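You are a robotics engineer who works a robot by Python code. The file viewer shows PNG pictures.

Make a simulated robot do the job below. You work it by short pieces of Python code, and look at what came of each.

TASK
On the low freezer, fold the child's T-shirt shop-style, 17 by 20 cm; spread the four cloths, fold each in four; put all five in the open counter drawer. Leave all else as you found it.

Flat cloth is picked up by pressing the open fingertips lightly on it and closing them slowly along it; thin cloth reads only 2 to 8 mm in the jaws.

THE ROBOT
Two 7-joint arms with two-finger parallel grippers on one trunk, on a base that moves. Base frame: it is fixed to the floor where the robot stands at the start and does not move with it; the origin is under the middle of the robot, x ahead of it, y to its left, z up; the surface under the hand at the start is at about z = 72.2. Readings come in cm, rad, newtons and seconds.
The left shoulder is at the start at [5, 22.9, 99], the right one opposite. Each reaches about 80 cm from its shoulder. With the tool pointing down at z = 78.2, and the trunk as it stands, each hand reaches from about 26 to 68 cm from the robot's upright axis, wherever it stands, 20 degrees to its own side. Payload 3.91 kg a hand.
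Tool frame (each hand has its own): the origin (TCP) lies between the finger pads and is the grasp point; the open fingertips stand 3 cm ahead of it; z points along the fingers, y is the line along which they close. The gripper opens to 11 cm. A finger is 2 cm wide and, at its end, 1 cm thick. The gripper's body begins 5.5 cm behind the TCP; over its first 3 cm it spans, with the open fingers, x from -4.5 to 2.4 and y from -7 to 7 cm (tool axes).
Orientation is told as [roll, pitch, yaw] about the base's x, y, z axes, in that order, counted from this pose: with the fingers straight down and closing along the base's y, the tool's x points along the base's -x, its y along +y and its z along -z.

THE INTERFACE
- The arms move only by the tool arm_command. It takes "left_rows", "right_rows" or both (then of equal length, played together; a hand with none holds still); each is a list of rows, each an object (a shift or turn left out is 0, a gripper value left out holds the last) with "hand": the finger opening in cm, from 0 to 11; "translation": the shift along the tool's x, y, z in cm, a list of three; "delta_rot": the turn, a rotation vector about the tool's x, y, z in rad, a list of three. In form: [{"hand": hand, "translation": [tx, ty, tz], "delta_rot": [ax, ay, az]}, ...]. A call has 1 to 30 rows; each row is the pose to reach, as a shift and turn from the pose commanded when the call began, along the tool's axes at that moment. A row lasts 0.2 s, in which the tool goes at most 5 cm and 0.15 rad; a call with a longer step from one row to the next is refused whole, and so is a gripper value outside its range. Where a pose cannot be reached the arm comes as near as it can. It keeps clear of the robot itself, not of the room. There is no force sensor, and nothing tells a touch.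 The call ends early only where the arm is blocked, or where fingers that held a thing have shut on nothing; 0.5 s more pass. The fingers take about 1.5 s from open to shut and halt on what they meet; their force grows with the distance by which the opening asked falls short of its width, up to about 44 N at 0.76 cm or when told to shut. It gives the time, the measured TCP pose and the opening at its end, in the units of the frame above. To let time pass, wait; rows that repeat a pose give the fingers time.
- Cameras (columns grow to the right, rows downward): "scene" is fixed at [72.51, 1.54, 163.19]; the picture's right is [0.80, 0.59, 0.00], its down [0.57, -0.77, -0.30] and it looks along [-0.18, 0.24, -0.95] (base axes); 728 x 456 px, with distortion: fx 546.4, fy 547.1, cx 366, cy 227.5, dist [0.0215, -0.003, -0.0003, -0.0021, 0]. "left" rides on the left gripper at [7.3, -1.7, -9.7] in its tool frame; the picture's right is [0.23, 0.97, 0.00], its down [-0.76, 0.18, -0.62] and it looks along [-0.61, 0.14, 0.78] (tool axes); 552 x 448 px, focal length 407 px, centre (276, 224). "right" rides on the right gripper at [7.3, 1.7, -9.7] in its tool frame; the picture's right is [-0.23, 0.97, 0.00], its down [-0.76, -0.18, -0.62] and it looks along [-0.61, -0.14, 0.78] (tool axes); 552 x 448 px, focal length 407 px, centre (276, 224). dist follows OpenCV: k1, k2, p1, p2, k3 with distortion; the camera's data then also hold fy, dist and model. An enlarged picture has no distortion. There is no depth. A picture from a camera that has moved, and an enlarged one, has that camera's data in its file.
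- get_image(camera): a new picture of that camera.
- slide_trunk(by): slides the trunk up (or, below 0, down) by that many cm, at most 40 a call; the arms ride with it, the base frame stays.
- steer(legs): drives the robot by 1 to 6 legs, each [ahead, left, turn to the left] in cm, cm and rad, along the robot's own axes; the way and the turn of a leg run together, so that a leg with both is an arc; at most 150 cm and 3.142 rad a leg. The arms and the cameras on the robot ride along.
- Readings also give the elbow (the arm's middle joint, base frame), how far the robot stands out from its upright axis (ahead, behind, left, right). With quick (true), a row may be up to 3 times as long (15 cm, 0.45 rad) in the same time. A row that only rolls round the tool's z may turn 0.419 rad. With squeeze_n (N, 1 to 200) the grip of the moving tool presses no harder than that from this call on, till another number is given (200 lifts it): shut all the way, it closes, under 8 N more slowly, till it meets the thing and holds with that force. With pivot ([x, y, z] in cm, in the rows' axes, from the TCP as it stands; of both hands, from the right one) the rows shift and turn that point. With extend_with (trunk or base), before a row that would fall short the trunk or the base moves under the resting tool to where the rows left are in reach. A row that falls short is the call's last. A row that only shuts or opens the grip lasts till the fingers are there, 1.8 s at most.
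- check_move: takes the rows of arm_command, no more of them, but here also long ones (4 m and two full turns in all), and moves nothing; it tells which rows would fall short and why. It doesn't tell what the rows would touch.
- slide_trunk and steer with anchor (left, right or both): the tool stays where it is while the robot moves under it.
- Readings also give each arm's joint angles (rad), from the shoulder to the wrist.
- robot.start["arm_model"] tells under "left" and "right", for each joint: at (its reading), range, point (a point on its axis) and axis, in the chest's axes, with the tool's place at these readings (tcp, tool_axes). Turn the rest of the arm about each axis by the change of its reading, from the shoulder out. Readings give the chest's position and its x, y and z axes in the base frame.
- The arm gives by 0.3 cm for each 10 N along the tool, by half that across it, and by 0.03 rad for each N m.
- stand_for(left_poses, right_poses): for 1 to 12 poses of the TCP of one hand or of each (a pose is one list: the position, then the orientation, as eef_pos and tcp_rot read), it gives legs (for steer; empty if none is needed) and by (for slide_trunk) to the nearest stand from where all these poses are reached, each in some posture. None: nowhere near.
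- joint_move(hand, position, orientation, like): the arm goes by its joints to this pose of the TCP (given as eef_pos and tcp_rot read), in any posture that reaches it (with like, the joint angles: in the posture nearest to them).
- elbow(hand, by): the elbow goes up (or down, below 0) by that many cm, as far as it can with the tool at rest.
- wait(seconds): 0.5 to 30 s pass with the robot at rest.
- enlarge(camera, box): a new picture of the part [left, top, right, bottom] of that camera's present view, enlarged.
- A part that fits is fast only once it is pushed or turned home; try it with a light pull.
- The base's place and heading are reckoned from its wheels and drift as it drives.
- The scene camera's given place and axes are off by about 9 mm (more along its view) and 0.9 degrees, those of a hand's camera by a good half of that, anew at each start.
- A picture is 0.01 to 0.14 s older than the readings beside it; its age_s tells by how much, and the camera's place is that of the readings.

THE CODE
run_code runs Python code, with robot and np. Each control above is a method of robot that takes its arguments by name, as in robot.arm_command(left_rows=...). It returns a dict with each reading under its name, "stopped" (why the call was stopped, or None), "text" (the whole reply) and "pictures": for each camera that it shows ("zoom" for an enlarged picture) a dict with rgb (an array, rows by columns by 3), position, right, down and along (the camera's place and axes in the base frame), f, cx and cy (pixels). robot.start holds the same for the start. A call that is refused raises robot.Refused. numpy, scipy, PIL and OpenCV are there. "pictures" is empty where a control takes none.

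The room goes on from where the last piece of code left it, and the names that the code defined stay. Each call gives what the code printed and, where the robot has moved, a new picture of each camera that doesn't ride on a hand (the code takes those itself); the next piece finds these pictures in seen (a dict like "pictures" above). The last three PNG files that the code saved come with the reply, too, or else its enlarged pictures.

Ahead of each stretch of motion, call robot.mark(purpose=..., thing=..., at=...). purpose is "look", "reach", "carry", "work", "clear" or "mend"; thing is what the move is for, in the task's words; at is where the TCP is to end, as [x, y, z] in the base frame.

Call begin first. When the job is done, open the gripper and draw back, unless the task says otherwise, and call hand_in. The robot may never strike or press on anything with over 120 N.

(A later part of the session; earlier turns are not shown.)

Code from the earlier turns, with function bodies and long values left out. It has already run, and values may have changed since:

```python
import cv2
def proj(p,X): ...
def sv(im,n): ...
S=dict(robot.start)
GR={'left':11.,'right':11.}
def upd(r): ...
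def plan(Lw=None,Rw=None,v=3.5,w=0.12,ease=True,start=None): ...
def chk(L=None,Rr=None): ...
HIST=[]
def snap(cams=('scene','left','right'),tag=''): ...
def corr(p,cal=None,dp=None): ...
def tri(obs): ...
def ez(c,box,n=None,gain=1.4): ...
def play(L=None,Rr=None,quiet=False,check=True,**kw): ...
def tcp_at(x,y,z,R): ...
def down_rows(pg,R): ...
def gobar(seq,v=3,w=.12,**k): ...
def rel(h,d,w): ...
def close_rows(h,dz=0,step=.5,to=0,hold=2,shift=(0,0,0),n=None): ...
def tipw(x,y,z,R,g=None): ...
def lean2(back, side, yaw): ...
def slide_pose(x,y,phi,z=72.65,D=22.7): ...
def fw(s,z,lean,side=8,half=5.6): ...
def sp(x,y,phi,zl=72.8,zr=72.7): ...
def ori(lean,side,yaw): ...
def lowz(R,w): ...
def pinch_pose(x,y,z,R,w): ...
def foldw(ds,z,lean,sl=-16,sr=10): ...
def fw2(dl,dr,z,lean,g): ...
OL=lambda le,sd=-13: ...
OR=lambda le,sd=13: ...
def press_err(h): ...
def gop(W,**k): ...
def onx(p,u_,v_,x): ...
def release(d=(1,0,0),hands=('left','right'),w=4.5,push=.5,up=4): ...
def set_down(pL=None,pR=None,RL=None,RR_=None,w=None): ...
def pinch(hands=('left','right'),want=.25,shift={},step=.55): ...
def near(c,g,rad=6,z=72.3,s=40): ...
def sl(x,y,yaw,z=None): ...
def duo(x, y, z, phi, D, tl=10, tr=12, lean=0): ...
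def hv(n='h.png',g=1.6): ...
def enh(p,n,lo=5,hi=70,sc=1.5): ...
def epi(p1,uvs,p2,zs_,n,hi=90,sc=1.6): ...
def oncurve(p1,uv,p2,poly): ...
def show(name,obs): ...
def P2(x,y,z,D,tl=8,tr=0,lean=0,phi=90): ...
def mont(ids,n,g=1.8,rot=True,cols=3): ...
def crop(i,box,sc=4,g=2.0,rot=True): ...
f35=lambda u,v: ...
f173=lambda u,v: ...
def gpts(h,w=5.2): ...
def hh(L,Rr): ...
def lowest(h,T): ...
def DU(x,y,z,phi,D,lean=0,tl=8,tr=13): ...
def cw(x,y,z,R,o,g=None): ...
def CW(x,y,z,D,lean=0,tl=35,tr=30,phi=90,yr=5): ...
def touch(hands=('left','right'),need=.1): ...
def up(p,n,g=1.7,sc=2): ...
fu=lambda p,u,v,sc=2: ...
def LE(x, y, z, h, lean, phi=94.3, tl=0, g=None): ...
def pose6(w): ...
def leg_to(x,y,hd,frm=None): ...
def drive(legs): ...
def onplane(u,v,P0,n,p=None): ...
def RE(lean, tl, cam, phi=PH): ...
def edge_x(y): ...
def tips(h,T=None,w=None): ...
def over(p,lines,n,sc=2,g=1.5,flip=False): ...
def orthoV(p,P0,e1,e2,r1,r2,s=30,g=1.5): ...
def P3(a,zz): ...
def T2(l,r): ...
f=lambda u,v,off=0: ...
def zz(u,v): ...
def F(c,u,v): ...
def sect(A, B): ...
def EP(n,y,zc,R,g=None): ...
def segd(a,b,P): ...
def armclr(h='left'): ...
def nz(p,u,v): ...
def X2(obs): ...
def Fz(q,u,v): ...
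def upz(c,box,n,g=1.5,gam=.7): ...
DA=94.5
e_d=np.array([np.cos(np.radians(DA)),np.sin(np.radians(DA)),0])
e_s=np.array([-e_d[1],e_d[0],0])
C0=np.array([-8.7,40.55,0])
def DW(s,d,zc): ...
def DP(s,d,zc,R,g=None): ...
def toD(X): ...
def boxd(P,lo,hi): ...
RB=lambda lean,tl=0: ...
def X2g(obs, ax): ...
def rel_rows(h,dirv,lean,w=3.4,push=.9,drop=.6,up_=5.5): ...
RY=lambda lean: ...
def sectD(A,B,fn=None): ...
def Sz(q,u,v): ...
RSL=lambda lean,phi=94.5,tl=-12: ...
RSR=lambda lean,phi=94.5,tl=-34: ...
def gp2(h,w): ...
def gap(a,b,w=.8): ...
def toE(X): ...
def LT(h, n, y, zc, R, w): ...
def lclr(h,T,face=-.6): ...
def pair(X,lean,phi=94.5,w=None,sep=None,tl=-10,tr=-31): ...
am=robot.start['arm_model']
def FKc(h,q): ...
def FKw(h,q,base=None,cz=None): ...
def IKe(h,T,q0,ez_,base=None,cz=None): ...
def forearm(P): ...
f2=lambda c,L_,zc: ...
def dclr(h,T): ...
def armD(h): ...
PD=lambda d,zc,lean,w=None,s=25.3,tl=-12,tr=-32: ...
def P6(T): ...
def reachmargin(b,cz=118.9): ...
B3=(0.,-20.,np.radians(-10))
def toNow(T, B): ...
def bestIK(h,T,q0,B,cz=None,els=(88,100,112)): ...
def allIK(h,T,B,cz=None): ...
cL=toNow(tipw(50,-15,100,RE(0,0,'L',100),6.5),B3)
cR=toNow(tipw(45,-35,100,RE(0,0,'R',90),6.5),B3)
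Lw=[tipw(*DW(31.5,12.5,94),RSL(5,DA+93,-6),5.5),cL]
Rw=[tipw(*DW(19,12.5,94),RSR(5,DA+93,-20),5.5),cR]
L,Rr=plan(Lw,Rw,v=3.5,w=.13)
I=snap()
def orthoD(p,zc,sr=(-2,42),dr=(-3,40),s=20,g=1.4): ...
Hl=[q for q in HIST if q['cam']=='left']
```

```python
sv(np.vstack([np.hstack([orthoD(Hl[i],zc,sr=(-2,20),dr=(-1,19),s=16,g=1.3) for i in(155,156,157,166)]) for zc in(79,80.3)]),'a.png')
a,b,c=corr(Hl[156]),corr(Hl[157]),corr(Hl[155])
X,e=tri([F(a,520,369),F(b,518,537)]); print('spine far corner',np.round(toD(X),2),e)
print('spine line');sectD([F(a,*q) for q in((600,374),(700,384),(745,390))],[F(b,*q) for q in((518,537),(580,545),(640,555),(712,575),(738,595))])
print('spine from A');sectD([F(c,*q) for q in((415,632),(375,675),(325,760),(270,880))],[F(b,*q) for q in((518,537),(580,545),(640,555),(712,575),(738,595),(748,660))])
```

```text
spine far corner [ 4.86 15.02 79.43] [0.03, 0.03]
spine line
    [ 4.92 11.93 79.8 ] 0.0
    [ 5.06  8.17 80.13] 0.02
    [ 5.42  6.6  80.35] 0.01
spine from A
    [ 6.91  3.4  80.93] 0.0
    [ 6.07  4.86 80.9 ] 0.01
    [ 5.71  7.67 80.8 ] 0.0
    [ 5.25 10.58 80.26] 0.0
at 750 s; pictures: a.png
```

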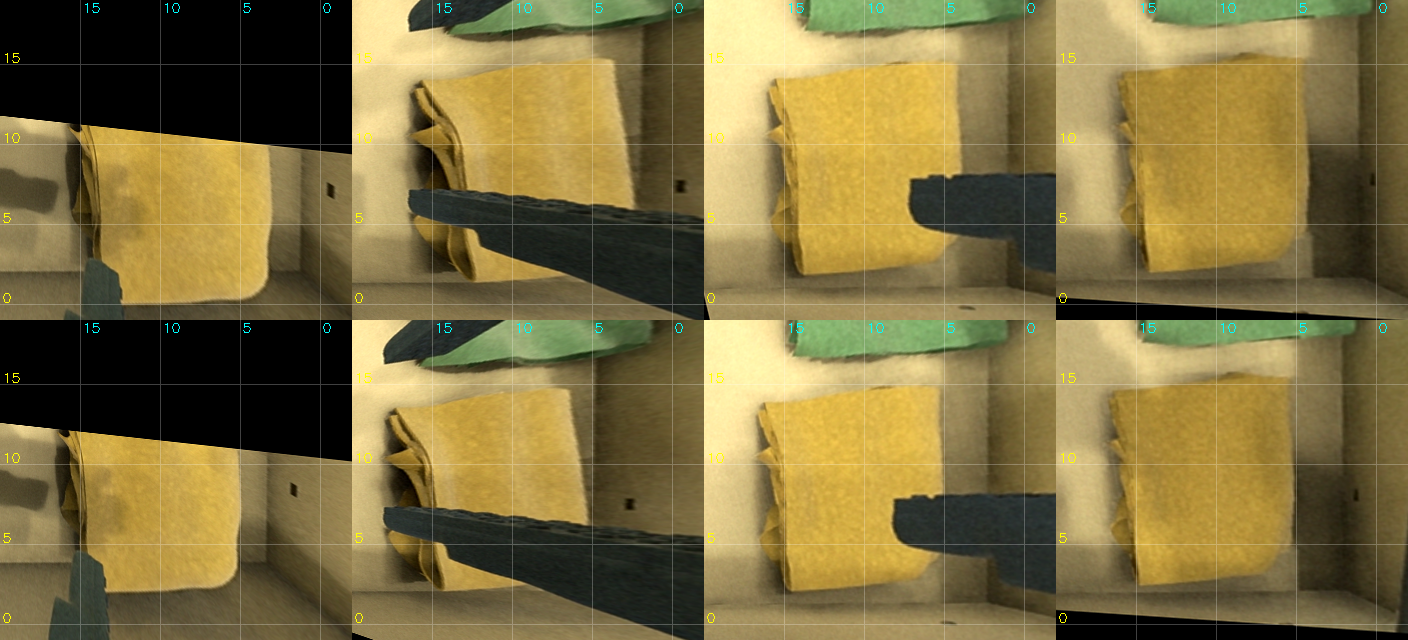

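```python
robot.mark(purpose='mend',thing='arched yellow cloth in the drawer',at=list(np.round(DW(15.5,9.5,81.7),1)))
RY2=lambda lean,tl=12:RE(lean,tl,'L',DA)
Lw=[DP(34,11,96,RE(14,4,'L',DA+70),5.5),DP(24,9.6,89,RE(33,10,'L',DA+18),4.5),DP(18.6,9.1,83,RY2(44),4)]
Rw=[DP(11,11.5,103,RE(0,4,'R',DA+98),6.5),DP(4,10,104,RE(0,10,'R',DA+91),6.5),DP(2,9.5,104,RE(0,12,'R',DA+90),6.5)]
L,Rr=plan(Lw,Rw,v=3.2,w=.14); print(len(L),hh(L,Rr).min(),dclr('left',L).min(0),dclr('right',Rr).min(0),chk(L,Rr))
def shirtclr(h,T):
    w=GR[h]; o=[]
    for p,R,g in T:
        w=g if g is not None else w; o.append(boxd(toD(gpts(h,max(w,.8))@R.T+p),(17.5,9.8,77),(34.5,29,81.3)).min())
    return np.round(o,1)
print(shirtclr('left',L)); p,R,_=L[-1]; print('wrist',np.round(toD(p-19*R[:,2]),1))
```

```text
17 10.3 [ 2.9 16.1  2.7  8.2  3. ] [11.2 13.8 17.5 12.9 22.6] every row is in reach
[19.1 18.3 17.4 16.5 15.5 14.5 13.4 12.3 11.3 10.3  9.1  7.9  6.5  4.9  2.6  0.2  0. ]
wrist [33.5 13.7 98.4]
at 750 s; pictures: scene
```

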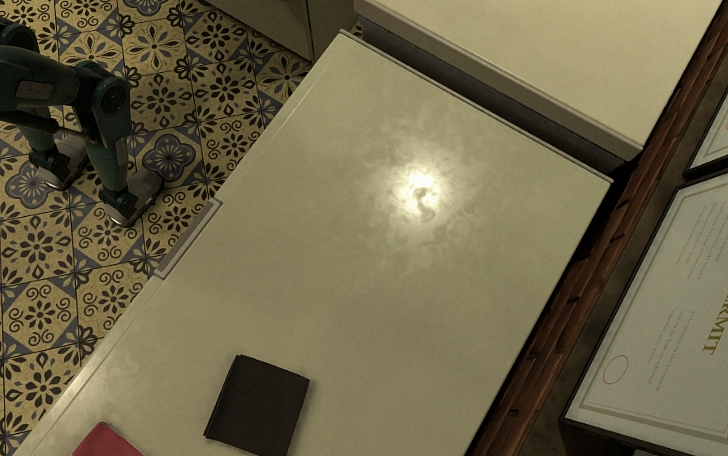

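```python
def shirtclr(h,T):
    w=GR[h]; o=[]
    for p,R,g in T:
        w=g if g is not None else w; P=toD(gpts(h,max(w,.8))@R.T+p); o.append(min(boxd(P,(17.5,9.8,77),(34.5,29,79.3)).min(),boxd(P,(17.8,11.5,77),(34.5,29,81.3)).min()))
    return np.round(o,1)
Lw=[DP(34,11,96,RE(14,3,'L',DA+70),5.5),DP(23.5,9.5,89,RE(33,6,'L',DA+18),4.5),DP(17.6,9.0,83,RY2(44,7),4)]
L,Rr=plan(Lw,Rw,v=3.2,w=.14); print(shirtclr('left',L).min(),dclr('left',L).min(0))
play(L,Rr); print(armD('left'))
I=snap(); up(I['left'],'a.png',g=1.5); up(I['right'],'b.png',g=1.3)
```

```text
1.4 [ 2.2 15.1  3.4  9.5  3.1]
  left pos [-28.93  48.3   85.1 ] rpy [ 44.3  -5.3 -90.4] w 4.01 err [ 0.08 -0.04 -0.01] aerr 0.005 elb [-65.09, 30.91, 103.79]
  right pos [-12.1   49.89 106.92] rpy [  -0.2   12.1 -175.4] w 6.41 err [-0.05  0.07  0.03] aerr 0.005 elb [10.71, 35.89, 125.09]
  t 753.9 chest [-31.19, 4.52, 118.9] base [-31.28, 4.46, 1.725]
[ 9.8 33.6  9.2 18.3]
at 754 s; pictures: scene, a.png, b.png
```

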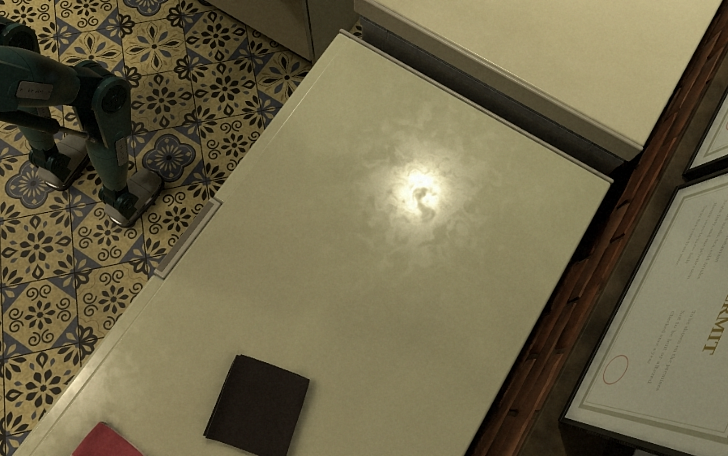

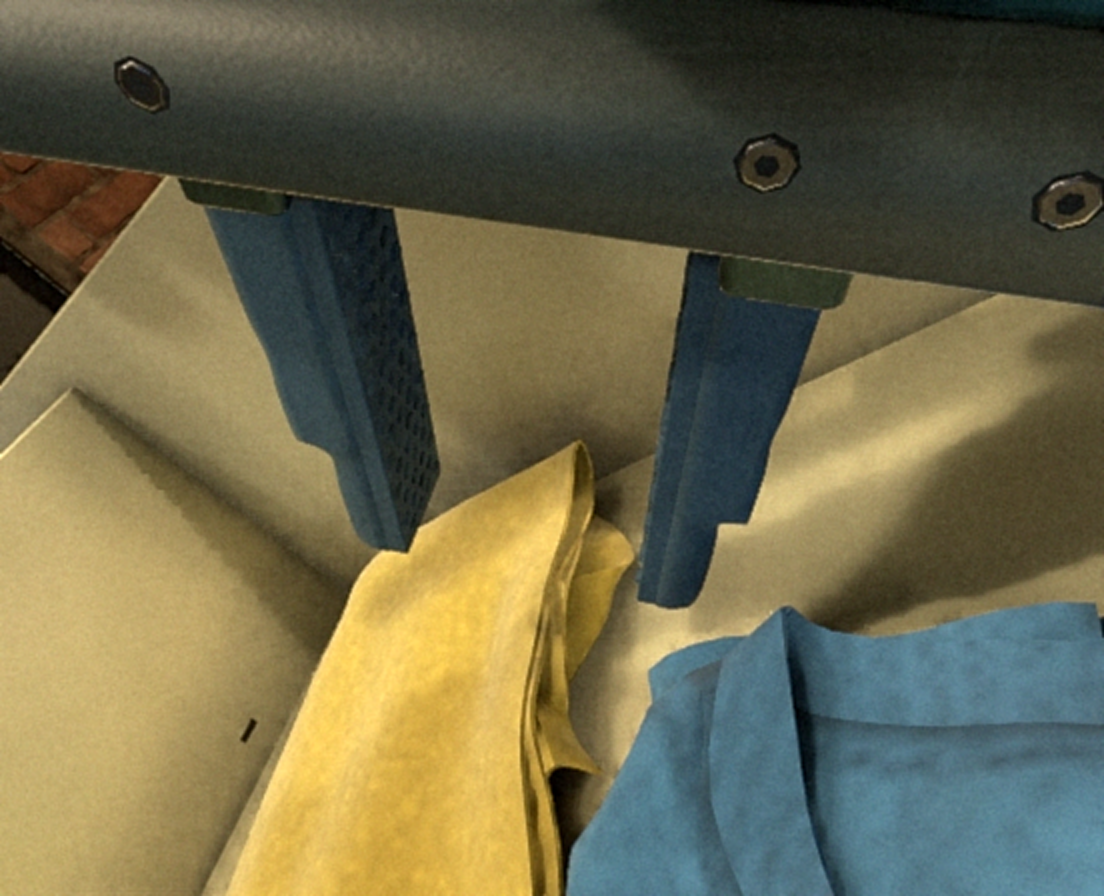

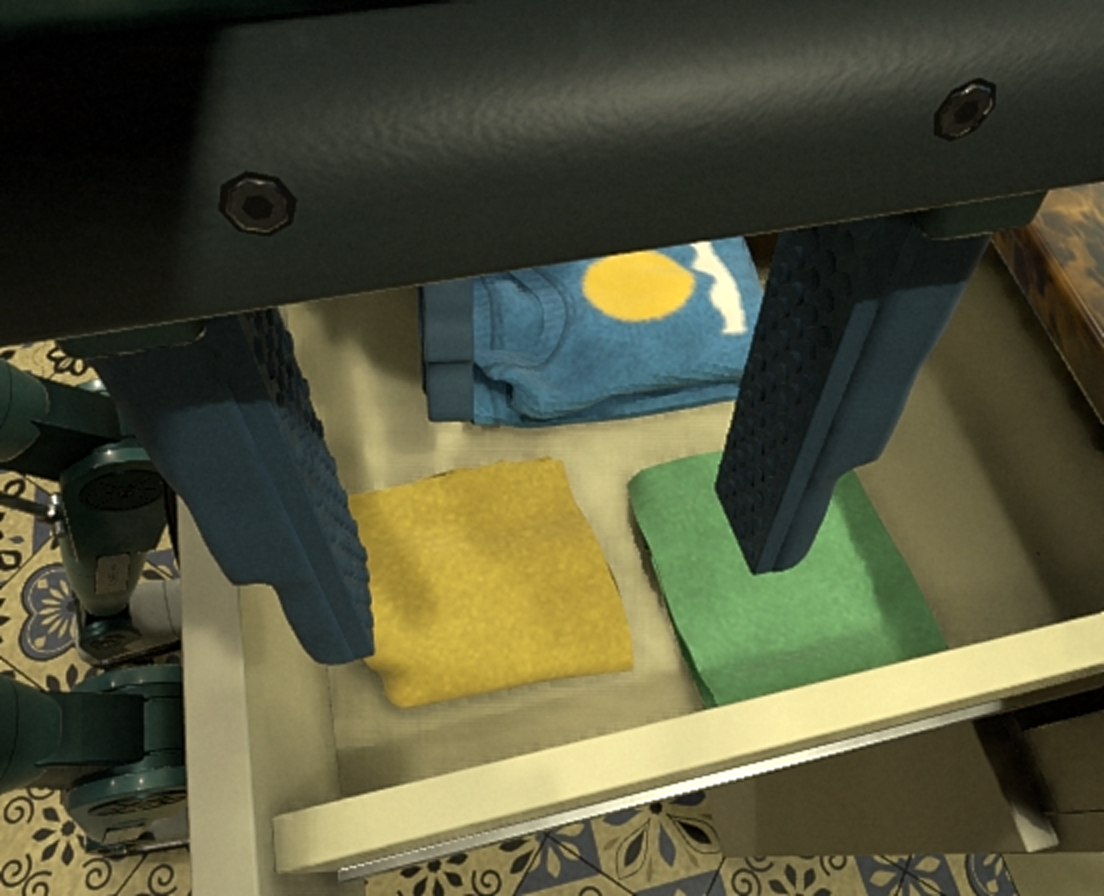

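```python
pl=upz('left',[220,0,330,240],'a.png',1.45,gam=.6); pr=upz('right',[225,85,385,235],'b.png',1.35,gam=.7)
cl,cr=corr(I['left']),corr(I['right']); v166=corr(Hl[166]); v170=corr(Hl[170])
print('L3 corner',np.round(toD(tri([F(cl,600,772),F(v166,880,553)])[0]),2),'top loop',np.round(toD(tri([F(cl,580,441),F(v166,1060,547)])[0]),2),'L4 bend',np.round(toD(tri([F(cl,635,556),F(v166,992,567)])[0]),2))
print('right view',f2(cr,((562,461),(633,668),(400,706),(352,495),(440,476)),79.6))
```

```text
L3 corner [15.75 10.94 78.32] top loop [14.91  2.65 80.52] L4 bend [15.61  5.27 78.37]
right view [[15.09, 14.33], [4.07, 15.12], [4.67, 4.43], [15.33, 3.54], [15.49, 8.01]]
at 754 s; pictures: a.png, b.png
```

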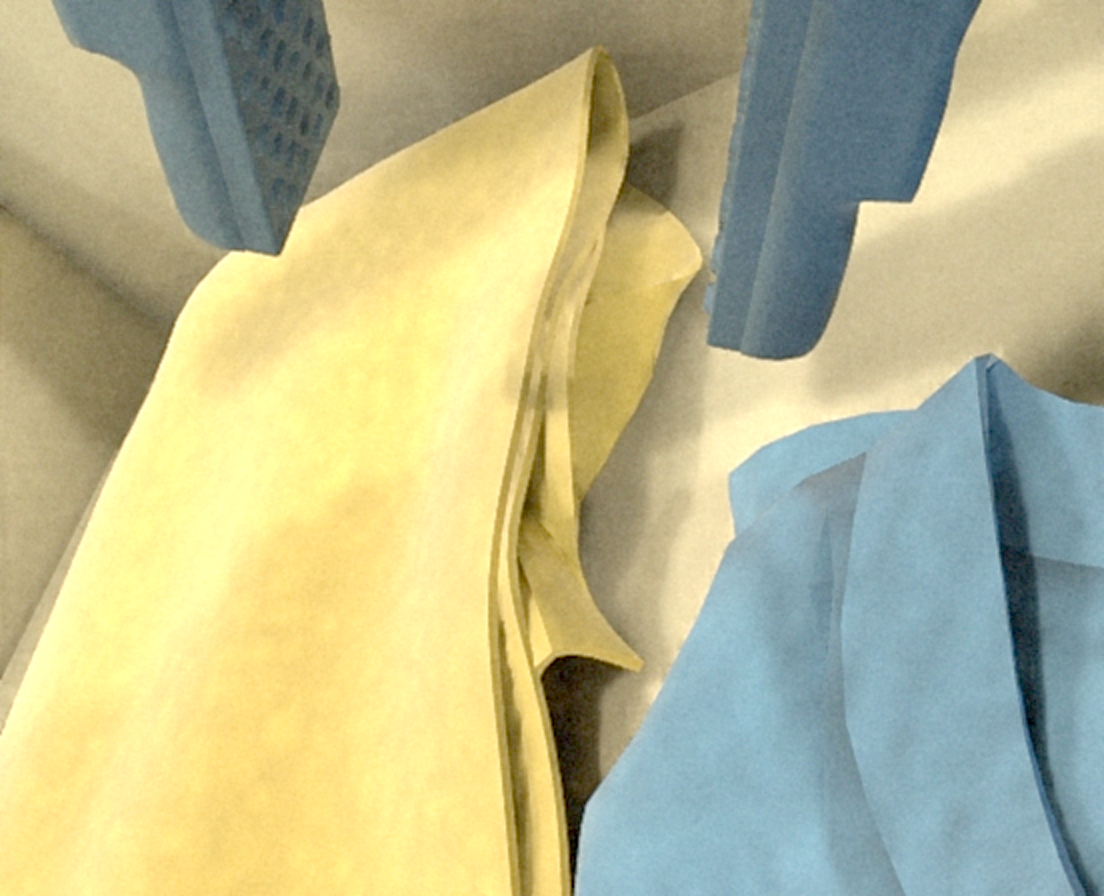

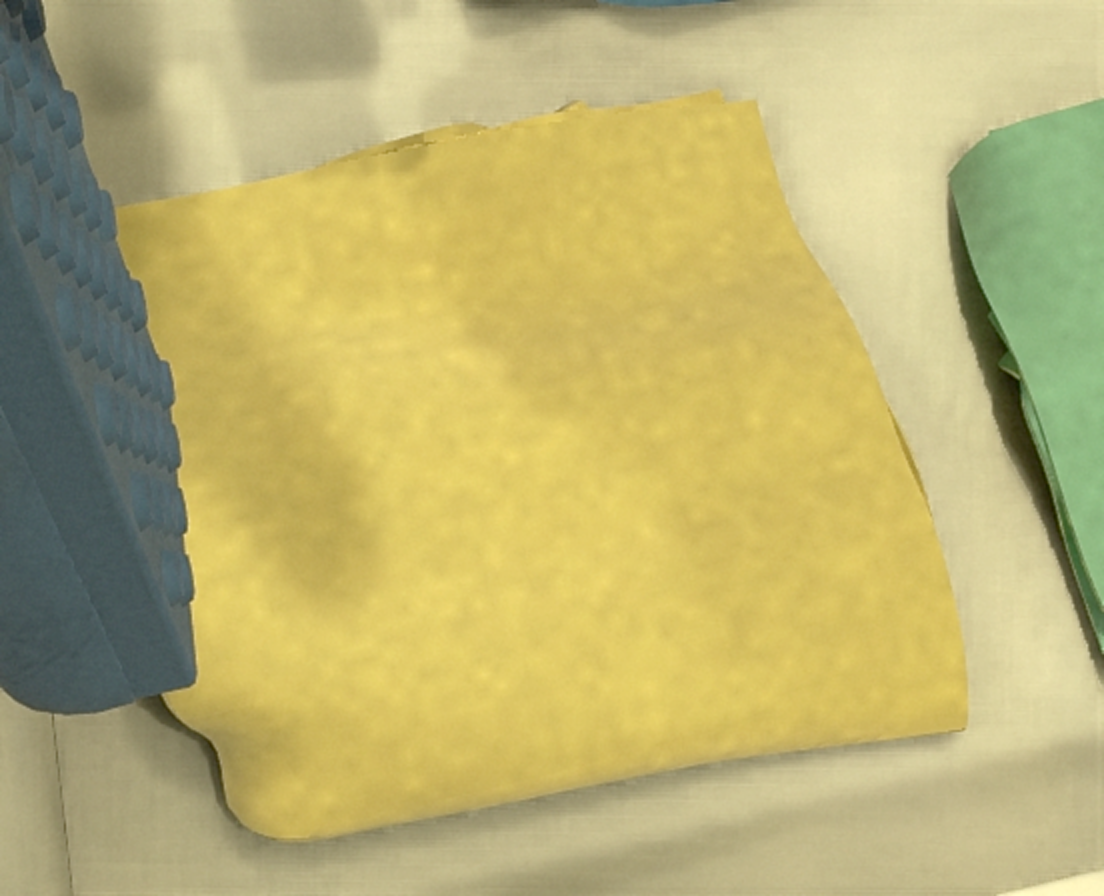

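```python
r=robot.elbow(hand='left',by=6); upd(r); print(S['left_elbow'],armD('left'))
def LTD(s,d,zc,R,w):
    b=R[:,1]*np.sign(R[2,1]); return tipw(*(DW(s,d,zc)+b*w/2),R,w)
Rm=RY2(45,7); dc=8.65
Lw=[LTD(16.6,dc,80.1,Rm,4),LTD(15.7,dc,79.05,Rm,4),LTD(14.3,dc,78.75,Rm,4)]
L,_=plan(Lw,None,v=1.0); print(dclr('left',L).min(0),shirtclr('left',L))
play(L,None); print(armD('left'))
I=snap(); up(I['left'],'a.png',g=1.5)
```

```text
[-65.07, 33.69, 109.91] [12.  33.6  9.6 18.2]
[ 4.3 10.4  4.6  9.5  0.2] [1.2 0.8 0.2 0.5 0.  0.  0. ]
  left pos [-24.86  48.47  82.54] rpy [ 44.5  -5.1 -90.1] w 4.03 err [-0.54  0.11  0.31] aerr 0.014 elb [-60.9, 34.21, 108.01]
  right pos [-12.26  49.8  106.93] rpy [  -0.2   12.2 -175.4] w 6.41 err [-0.21 -0.02  0.04] aerr 0.006 elb [10.72, 36.01, 125.1]
  t 756.8 chest [-31.29, 4.44, 118.94] base [-31.3, 4.46, 1.726]
[10.1 29.1  9.1 18.4]
at 757 s; pictures: scene, a.png
```

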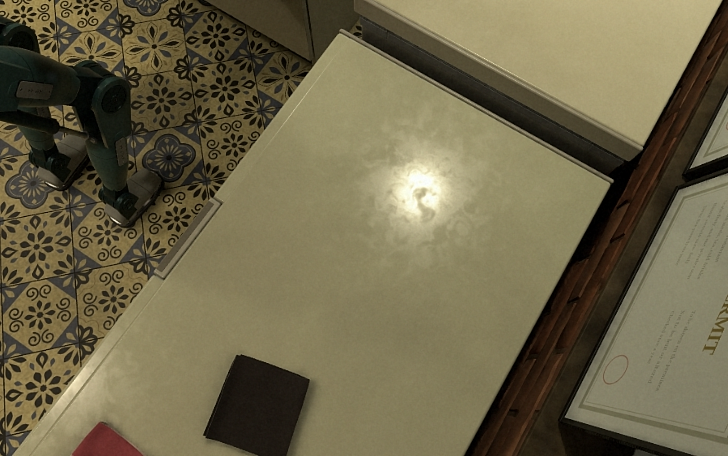

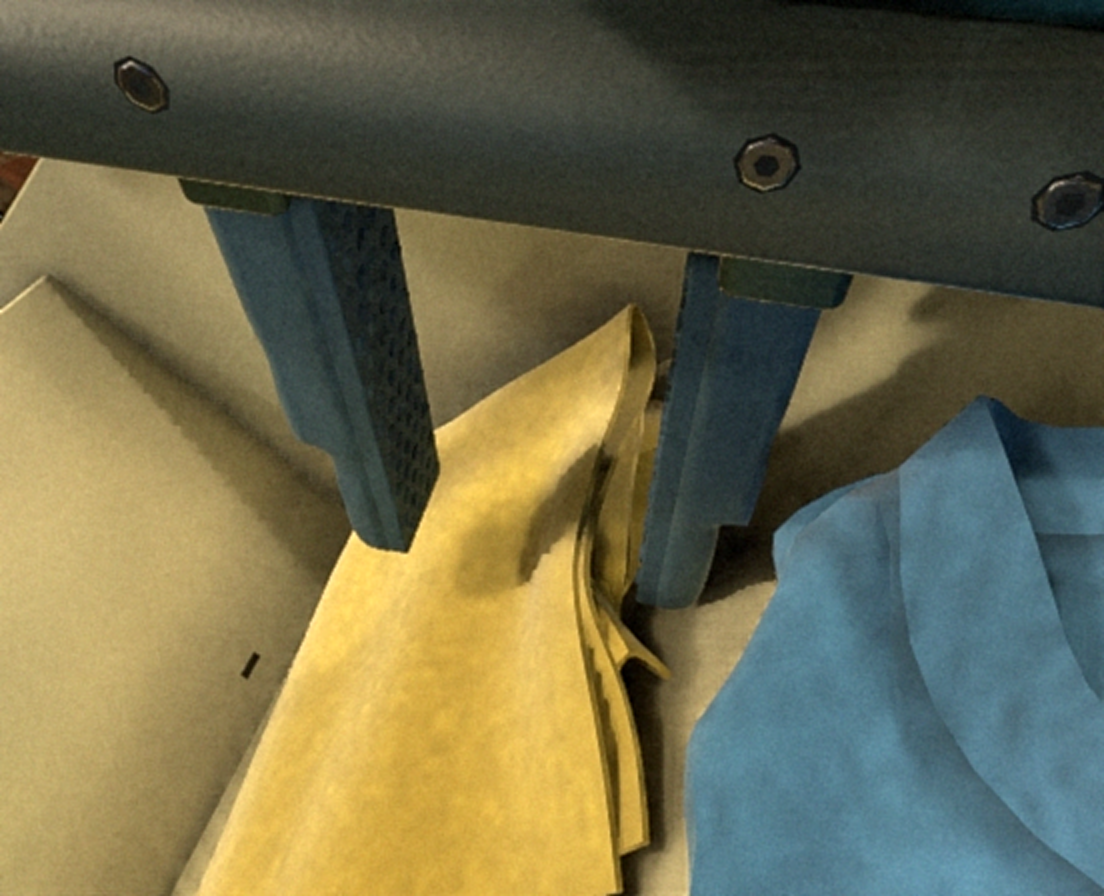

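```python
pl=upz('left',[195,85,285,200],'a.png',1.7,gam=.6); pr=upz('right',[260,150,380,230],'b.png',1.35,gam=.7)
for t in tips('left'): print(np.round(toD(t[:4]),2).tolist())
```

```text
[[14.97, 7.81, 79.13], [14.81, 9.79, 78.95], [15.52, 9.79, 78.25], [15.68, 7.8, 78.43]]
[[12.08, 7.83, 81.94], [11.92, 9.81, 81.76], [11.2, 9.82, 82.46], [11.36, 7.83, 82.64]]
at 757 s; pictures: a.png, b.png
```

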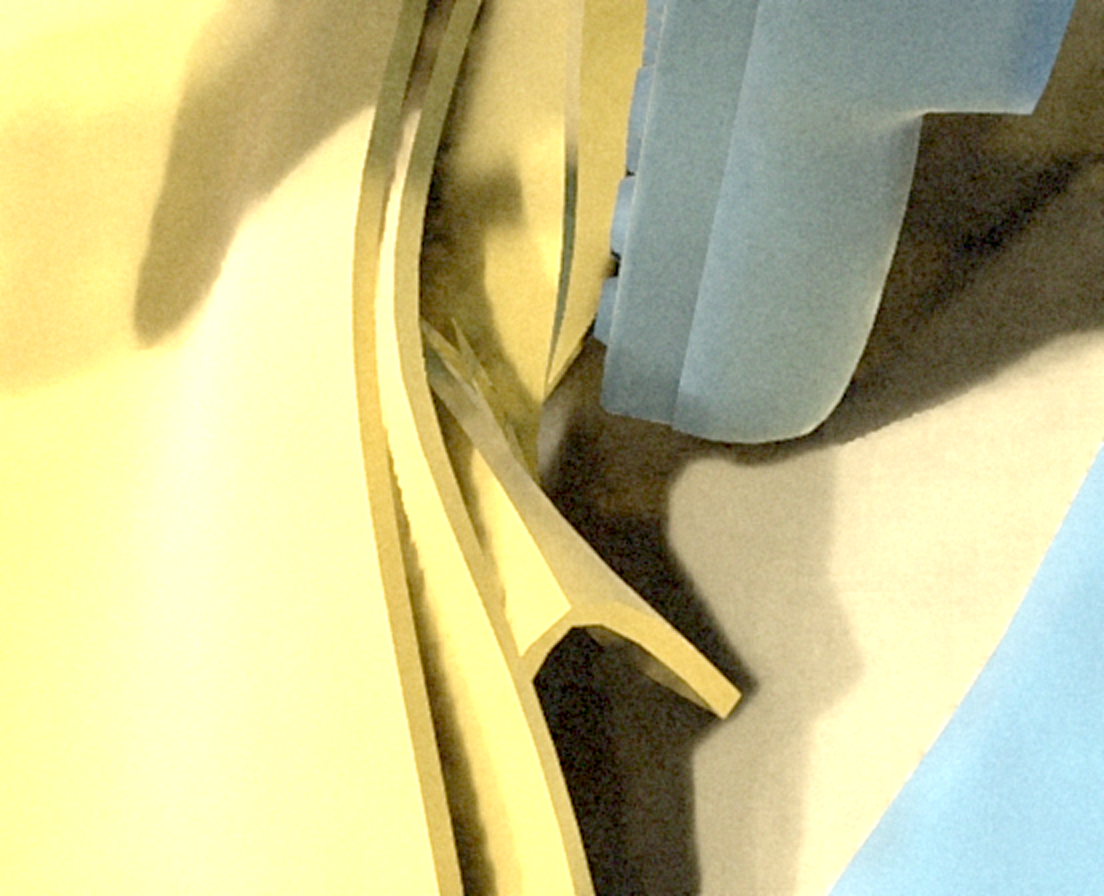

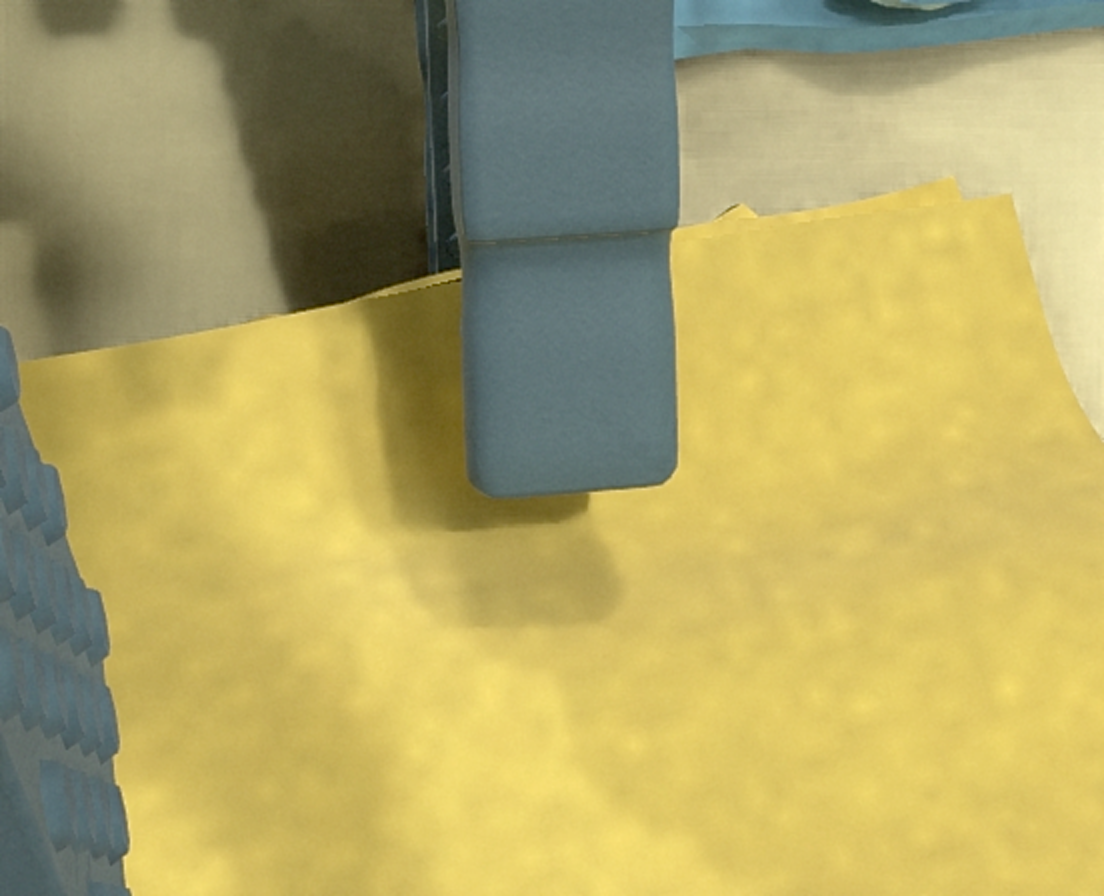

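```python
L=[LTD(14.75,dc,79.12,Rm,4),LTD(14.35,dc,79.15,Rm,4),LTD(14.1,dc,79.3,Rm,3.4),LTD(13.9,dc,79.5,Rm,2.7),LTD(13.75,dc,79.7,Rm,2.0),LTD(13.65,dc,79.85,Rm,1.3),LTD(13.6,dc,79.9,Rm,.6)]
L+=[(L[-1][0],Rm,0)]*2
play(L,None)
I=snap(); up(I['left'],'a.png',g=1.5); pl=upz('left',[200,60,340,230],'b.png',1.7,gam=.6)
```

```text
left pos [-24.8   48.26  82.19] rpy [ 45.2  -4.8 -90.4] w 0.32 err [ 0.02 -0.06  0.01] aerr 0.002 elb [-61.1, 34.01, 107.41]
  right pos [-12.15  49.89 106.91] rpy [  -0.1   12.1 -175.4] w 6.41 err [-0.1   0.07  0.02] aerr 0.004 elb [10.7, 35.92, 125.09]
  t 759.9 chest [-31.19, 4.54, 118.94] base [-31.28, 4.46, 1.725]
at 760 s; pictures: scene, a.png, b.png
```

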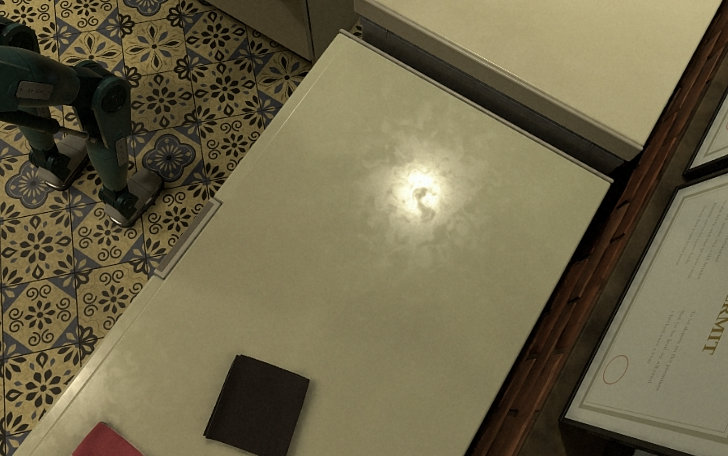

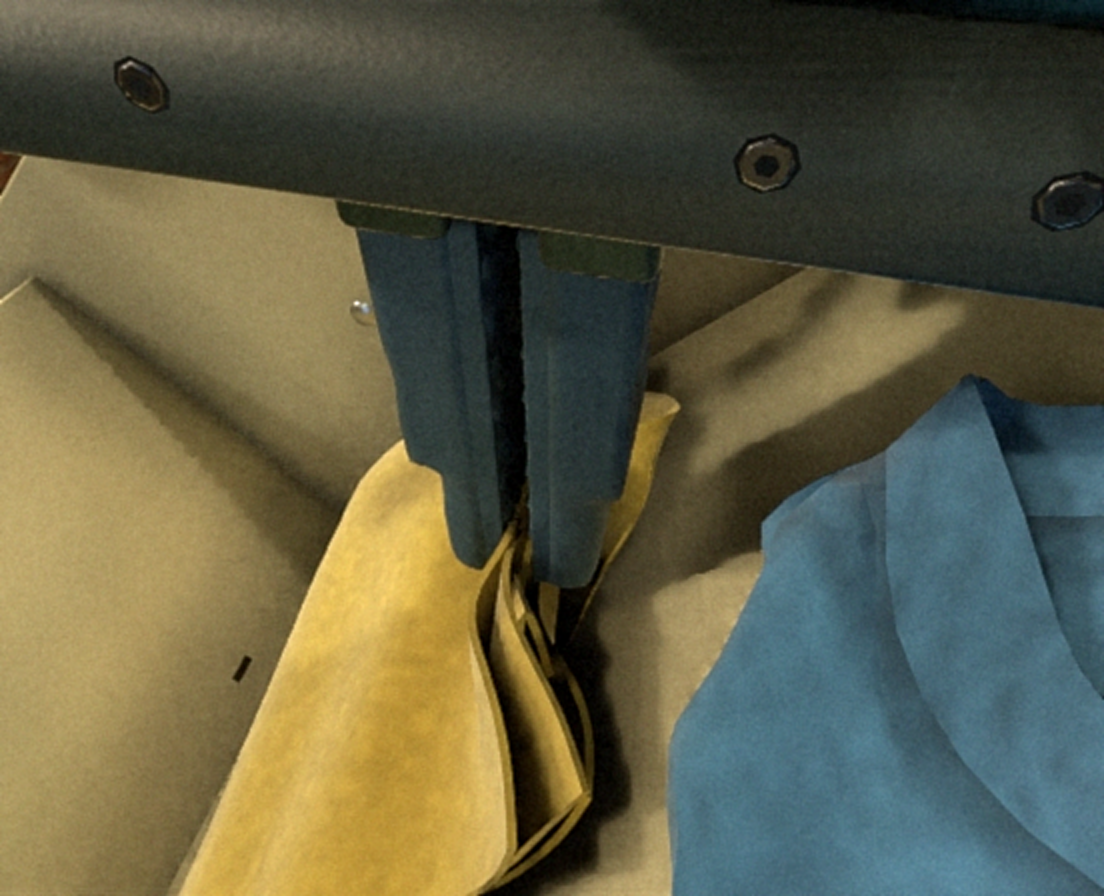

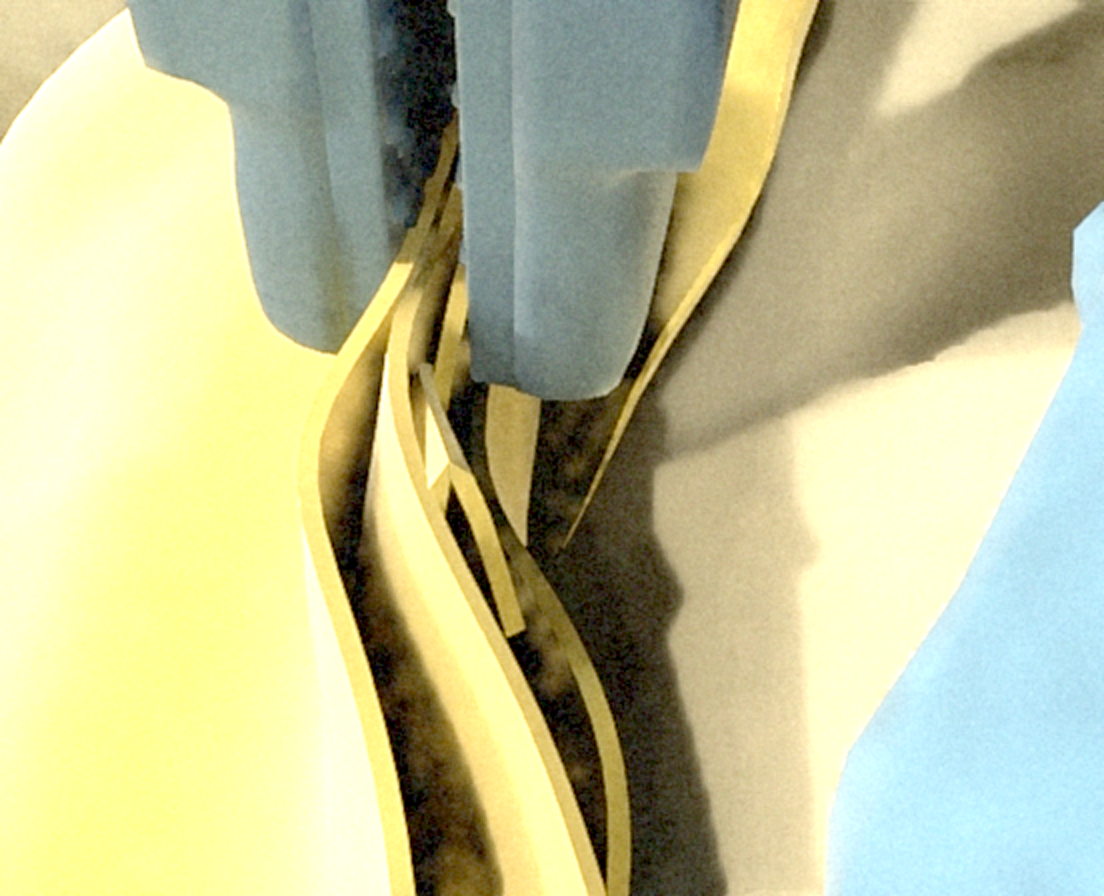

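```python
Lw=[DP(14.2,dc,81.3,RY2(45,7)),DP(15.5,dc,82.1,RY2(44,7)),DP(16.5,dc,82.2,RY2(43,7))]
L,_=plan(Lw,None,v=.8); print(dclr('left',L).min(0),shirtclr('left',L))
play(L,None); print(armD('left'))
I=snap(); up(I['left'],'a.png',g=1.5); pr=upz('right',[225,85,385,235],'b.png',1.35,gam=.7)
cr=corr(pr)
```

```text
[ 4.3 12.2  5.1  9.8  1.6] [0.  0.5 1.2 1.7 1.7 1.7]
  left pos [-27.85  48.04  84.28] rpy [ 43.3  -5.4 -90.3] w 0.32 err [-0.   -0.04 -0.06] aerr 0.005 elb [-63.89, 34.09, 109.8]
  right pos [-12.16  49.89 106.92] rpy [  -0.2   12.2 -175.4] w 6.41 err [-0.11  0.07  0.03] aerr 0.006 elb [10.7, 35.99, 125.19]
  t 761.4 chest [-31.2, 4.54, 119.01] base [-31.28, 4.46, 1.725]
[11.5 32.2  9.7 18.5]
at 761 s; pictures: scene, a.png, b.png
```

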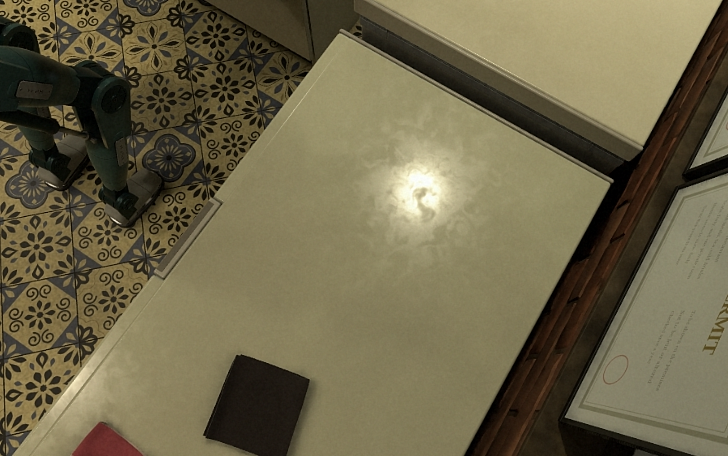

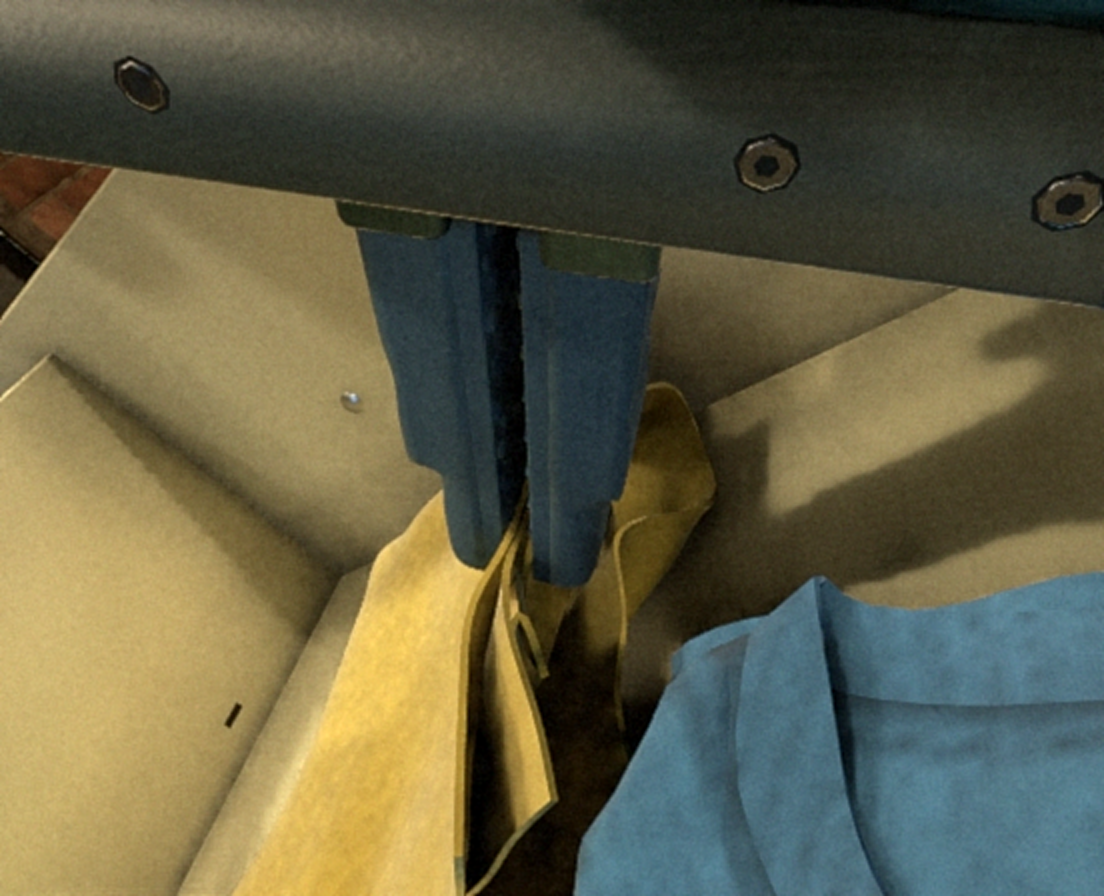

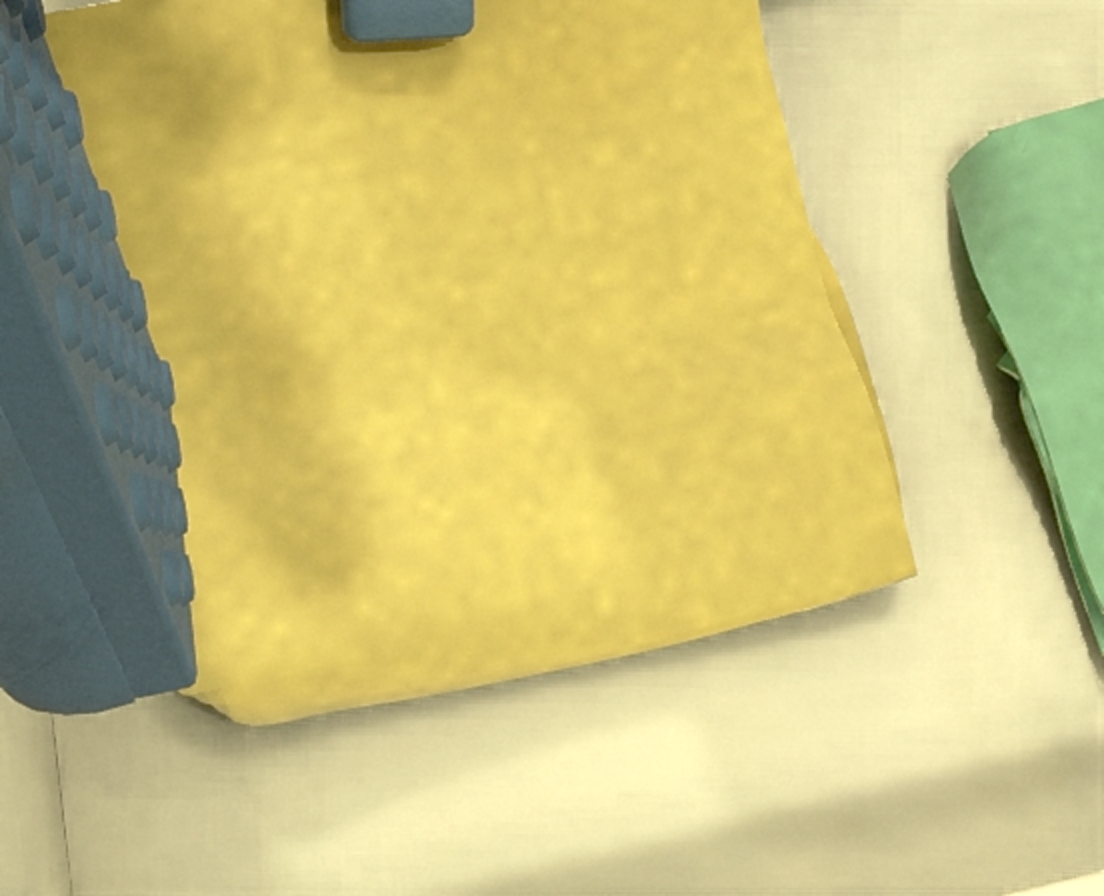

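```python
p=ez('left',[180,0,330,270]); g=cv2.GaussianBlur(p['rgb'][::-1,::-1].astype(float),(0,0),.8); sv(cv2.resize(np.clip((g/255.)**.45*420,0,255).astype(np.uint8),None,fx=2,fy=2,interpolation=cv2.INTER_CUBIC),'a.png'); pl=p
p=ez('left',[200,0,300,110]); g=cv2.GaussianBlur(p['rgb'][::-1,::-1].astype(float),(0,0),2); sv(cv2.resize(np.clip((g/60.)**.7*255,0,255).astype(np.uint8),None,fx=2,fy=2,interpolation=cv2.INTER_CUBIC),'b.png'); pl2=p
pr=upz('right',[225,105,385,260],'c.png',1.35,gam=.7)
```

```text
at 761 s; pictures: a.png, b.png, c.png
```

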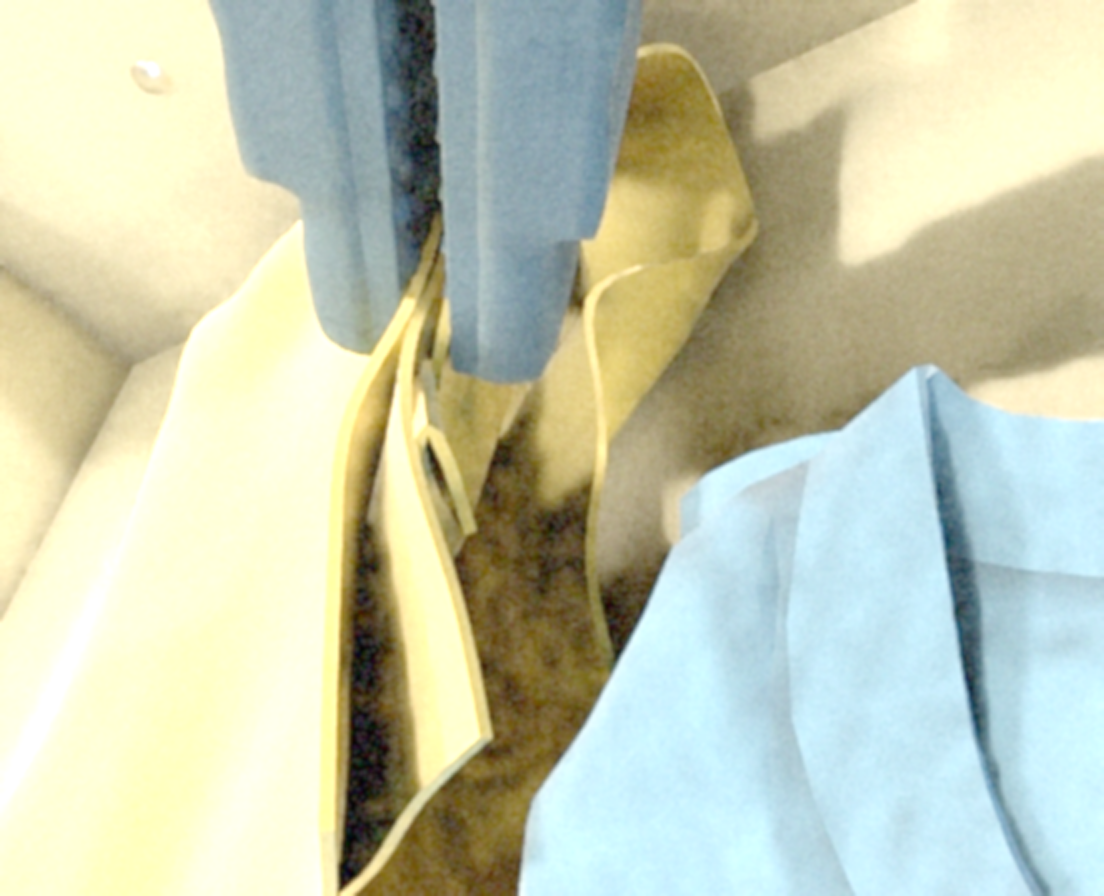

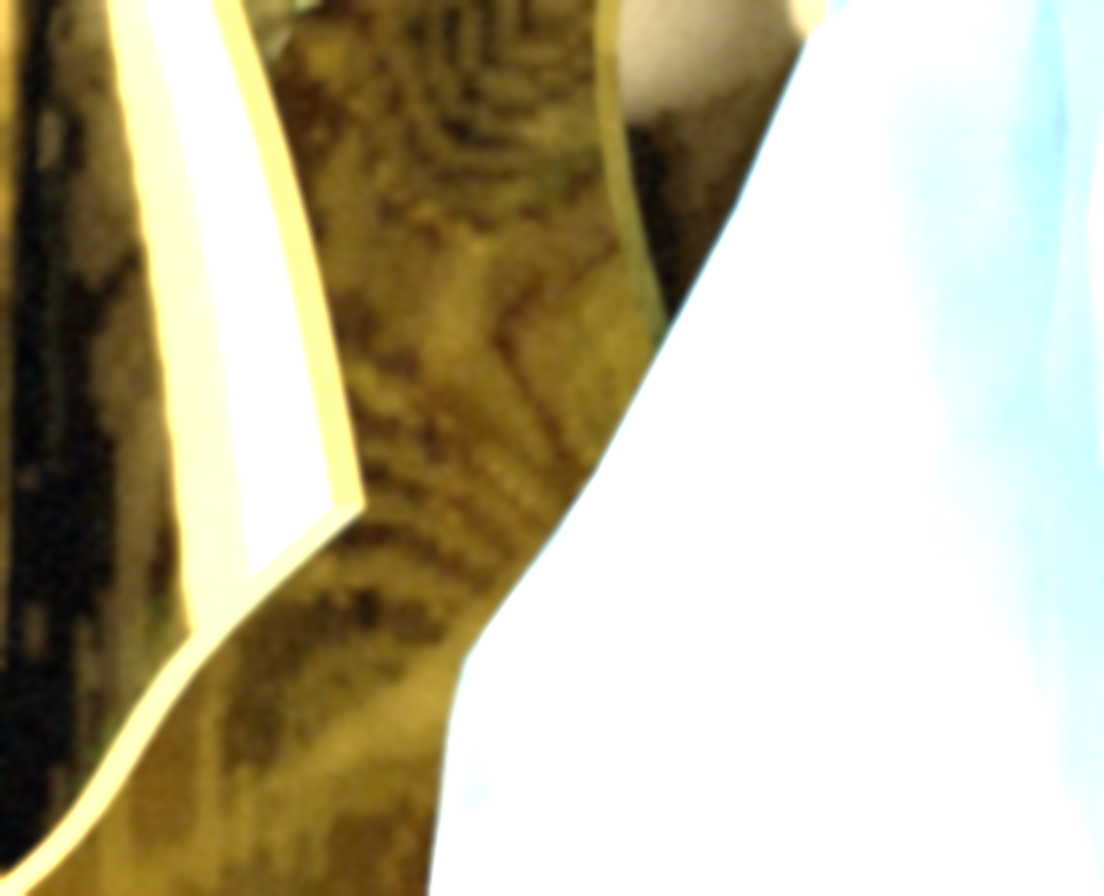

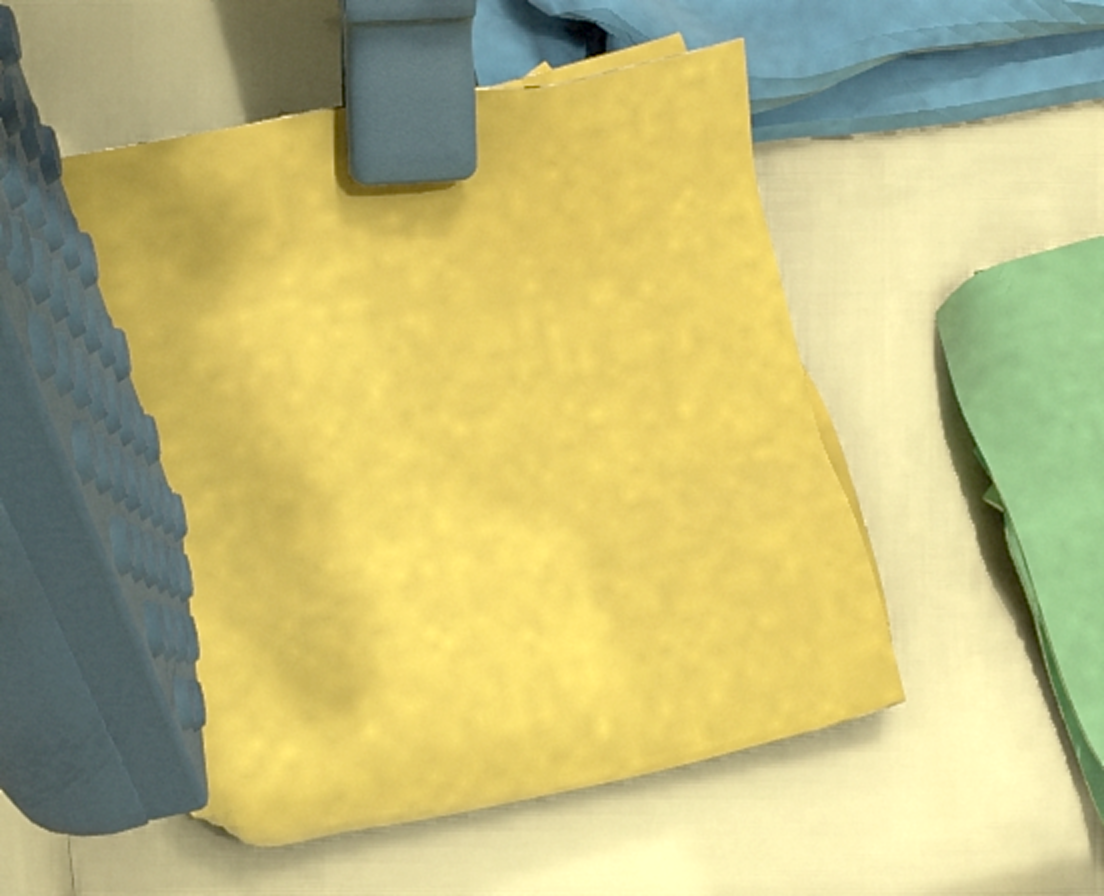

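```python
Lw=[DP(16.1,dc,83.7,RY2(44,7)),DP(15.0,dc,85.6,RY2(45,7))]
L,_=plan(Lw,None,v=.9)
play(L,None)
I=snap(); up(I['left'],'a.png',g=1.8); pr=upz('right',[225,105,385,260],'c.png',1.35,gam=.7)
```

```text
left pos [-26.39  48.16  87.7 ] rpy [ 45.2  -5.1 -90.5] w 0.32 err [ 0.03 -0.03  0.03] aerr 0.003 elb [-63.91, 34.4, 111.09]
  right pos [-12.15  49.88 106.91] rpy [  -0.1   12.2 -175.4] w 6.41 err [-0.1   0.06  0.02] aerr 0.005 elb [10.7, 35.99, 125.19]
  t 763.1 chest [-31.19, 4.54, 119.01] base [-31.28, 4.46, 1.725]
at 763 s; pictures: scene, a.png, c.png
```

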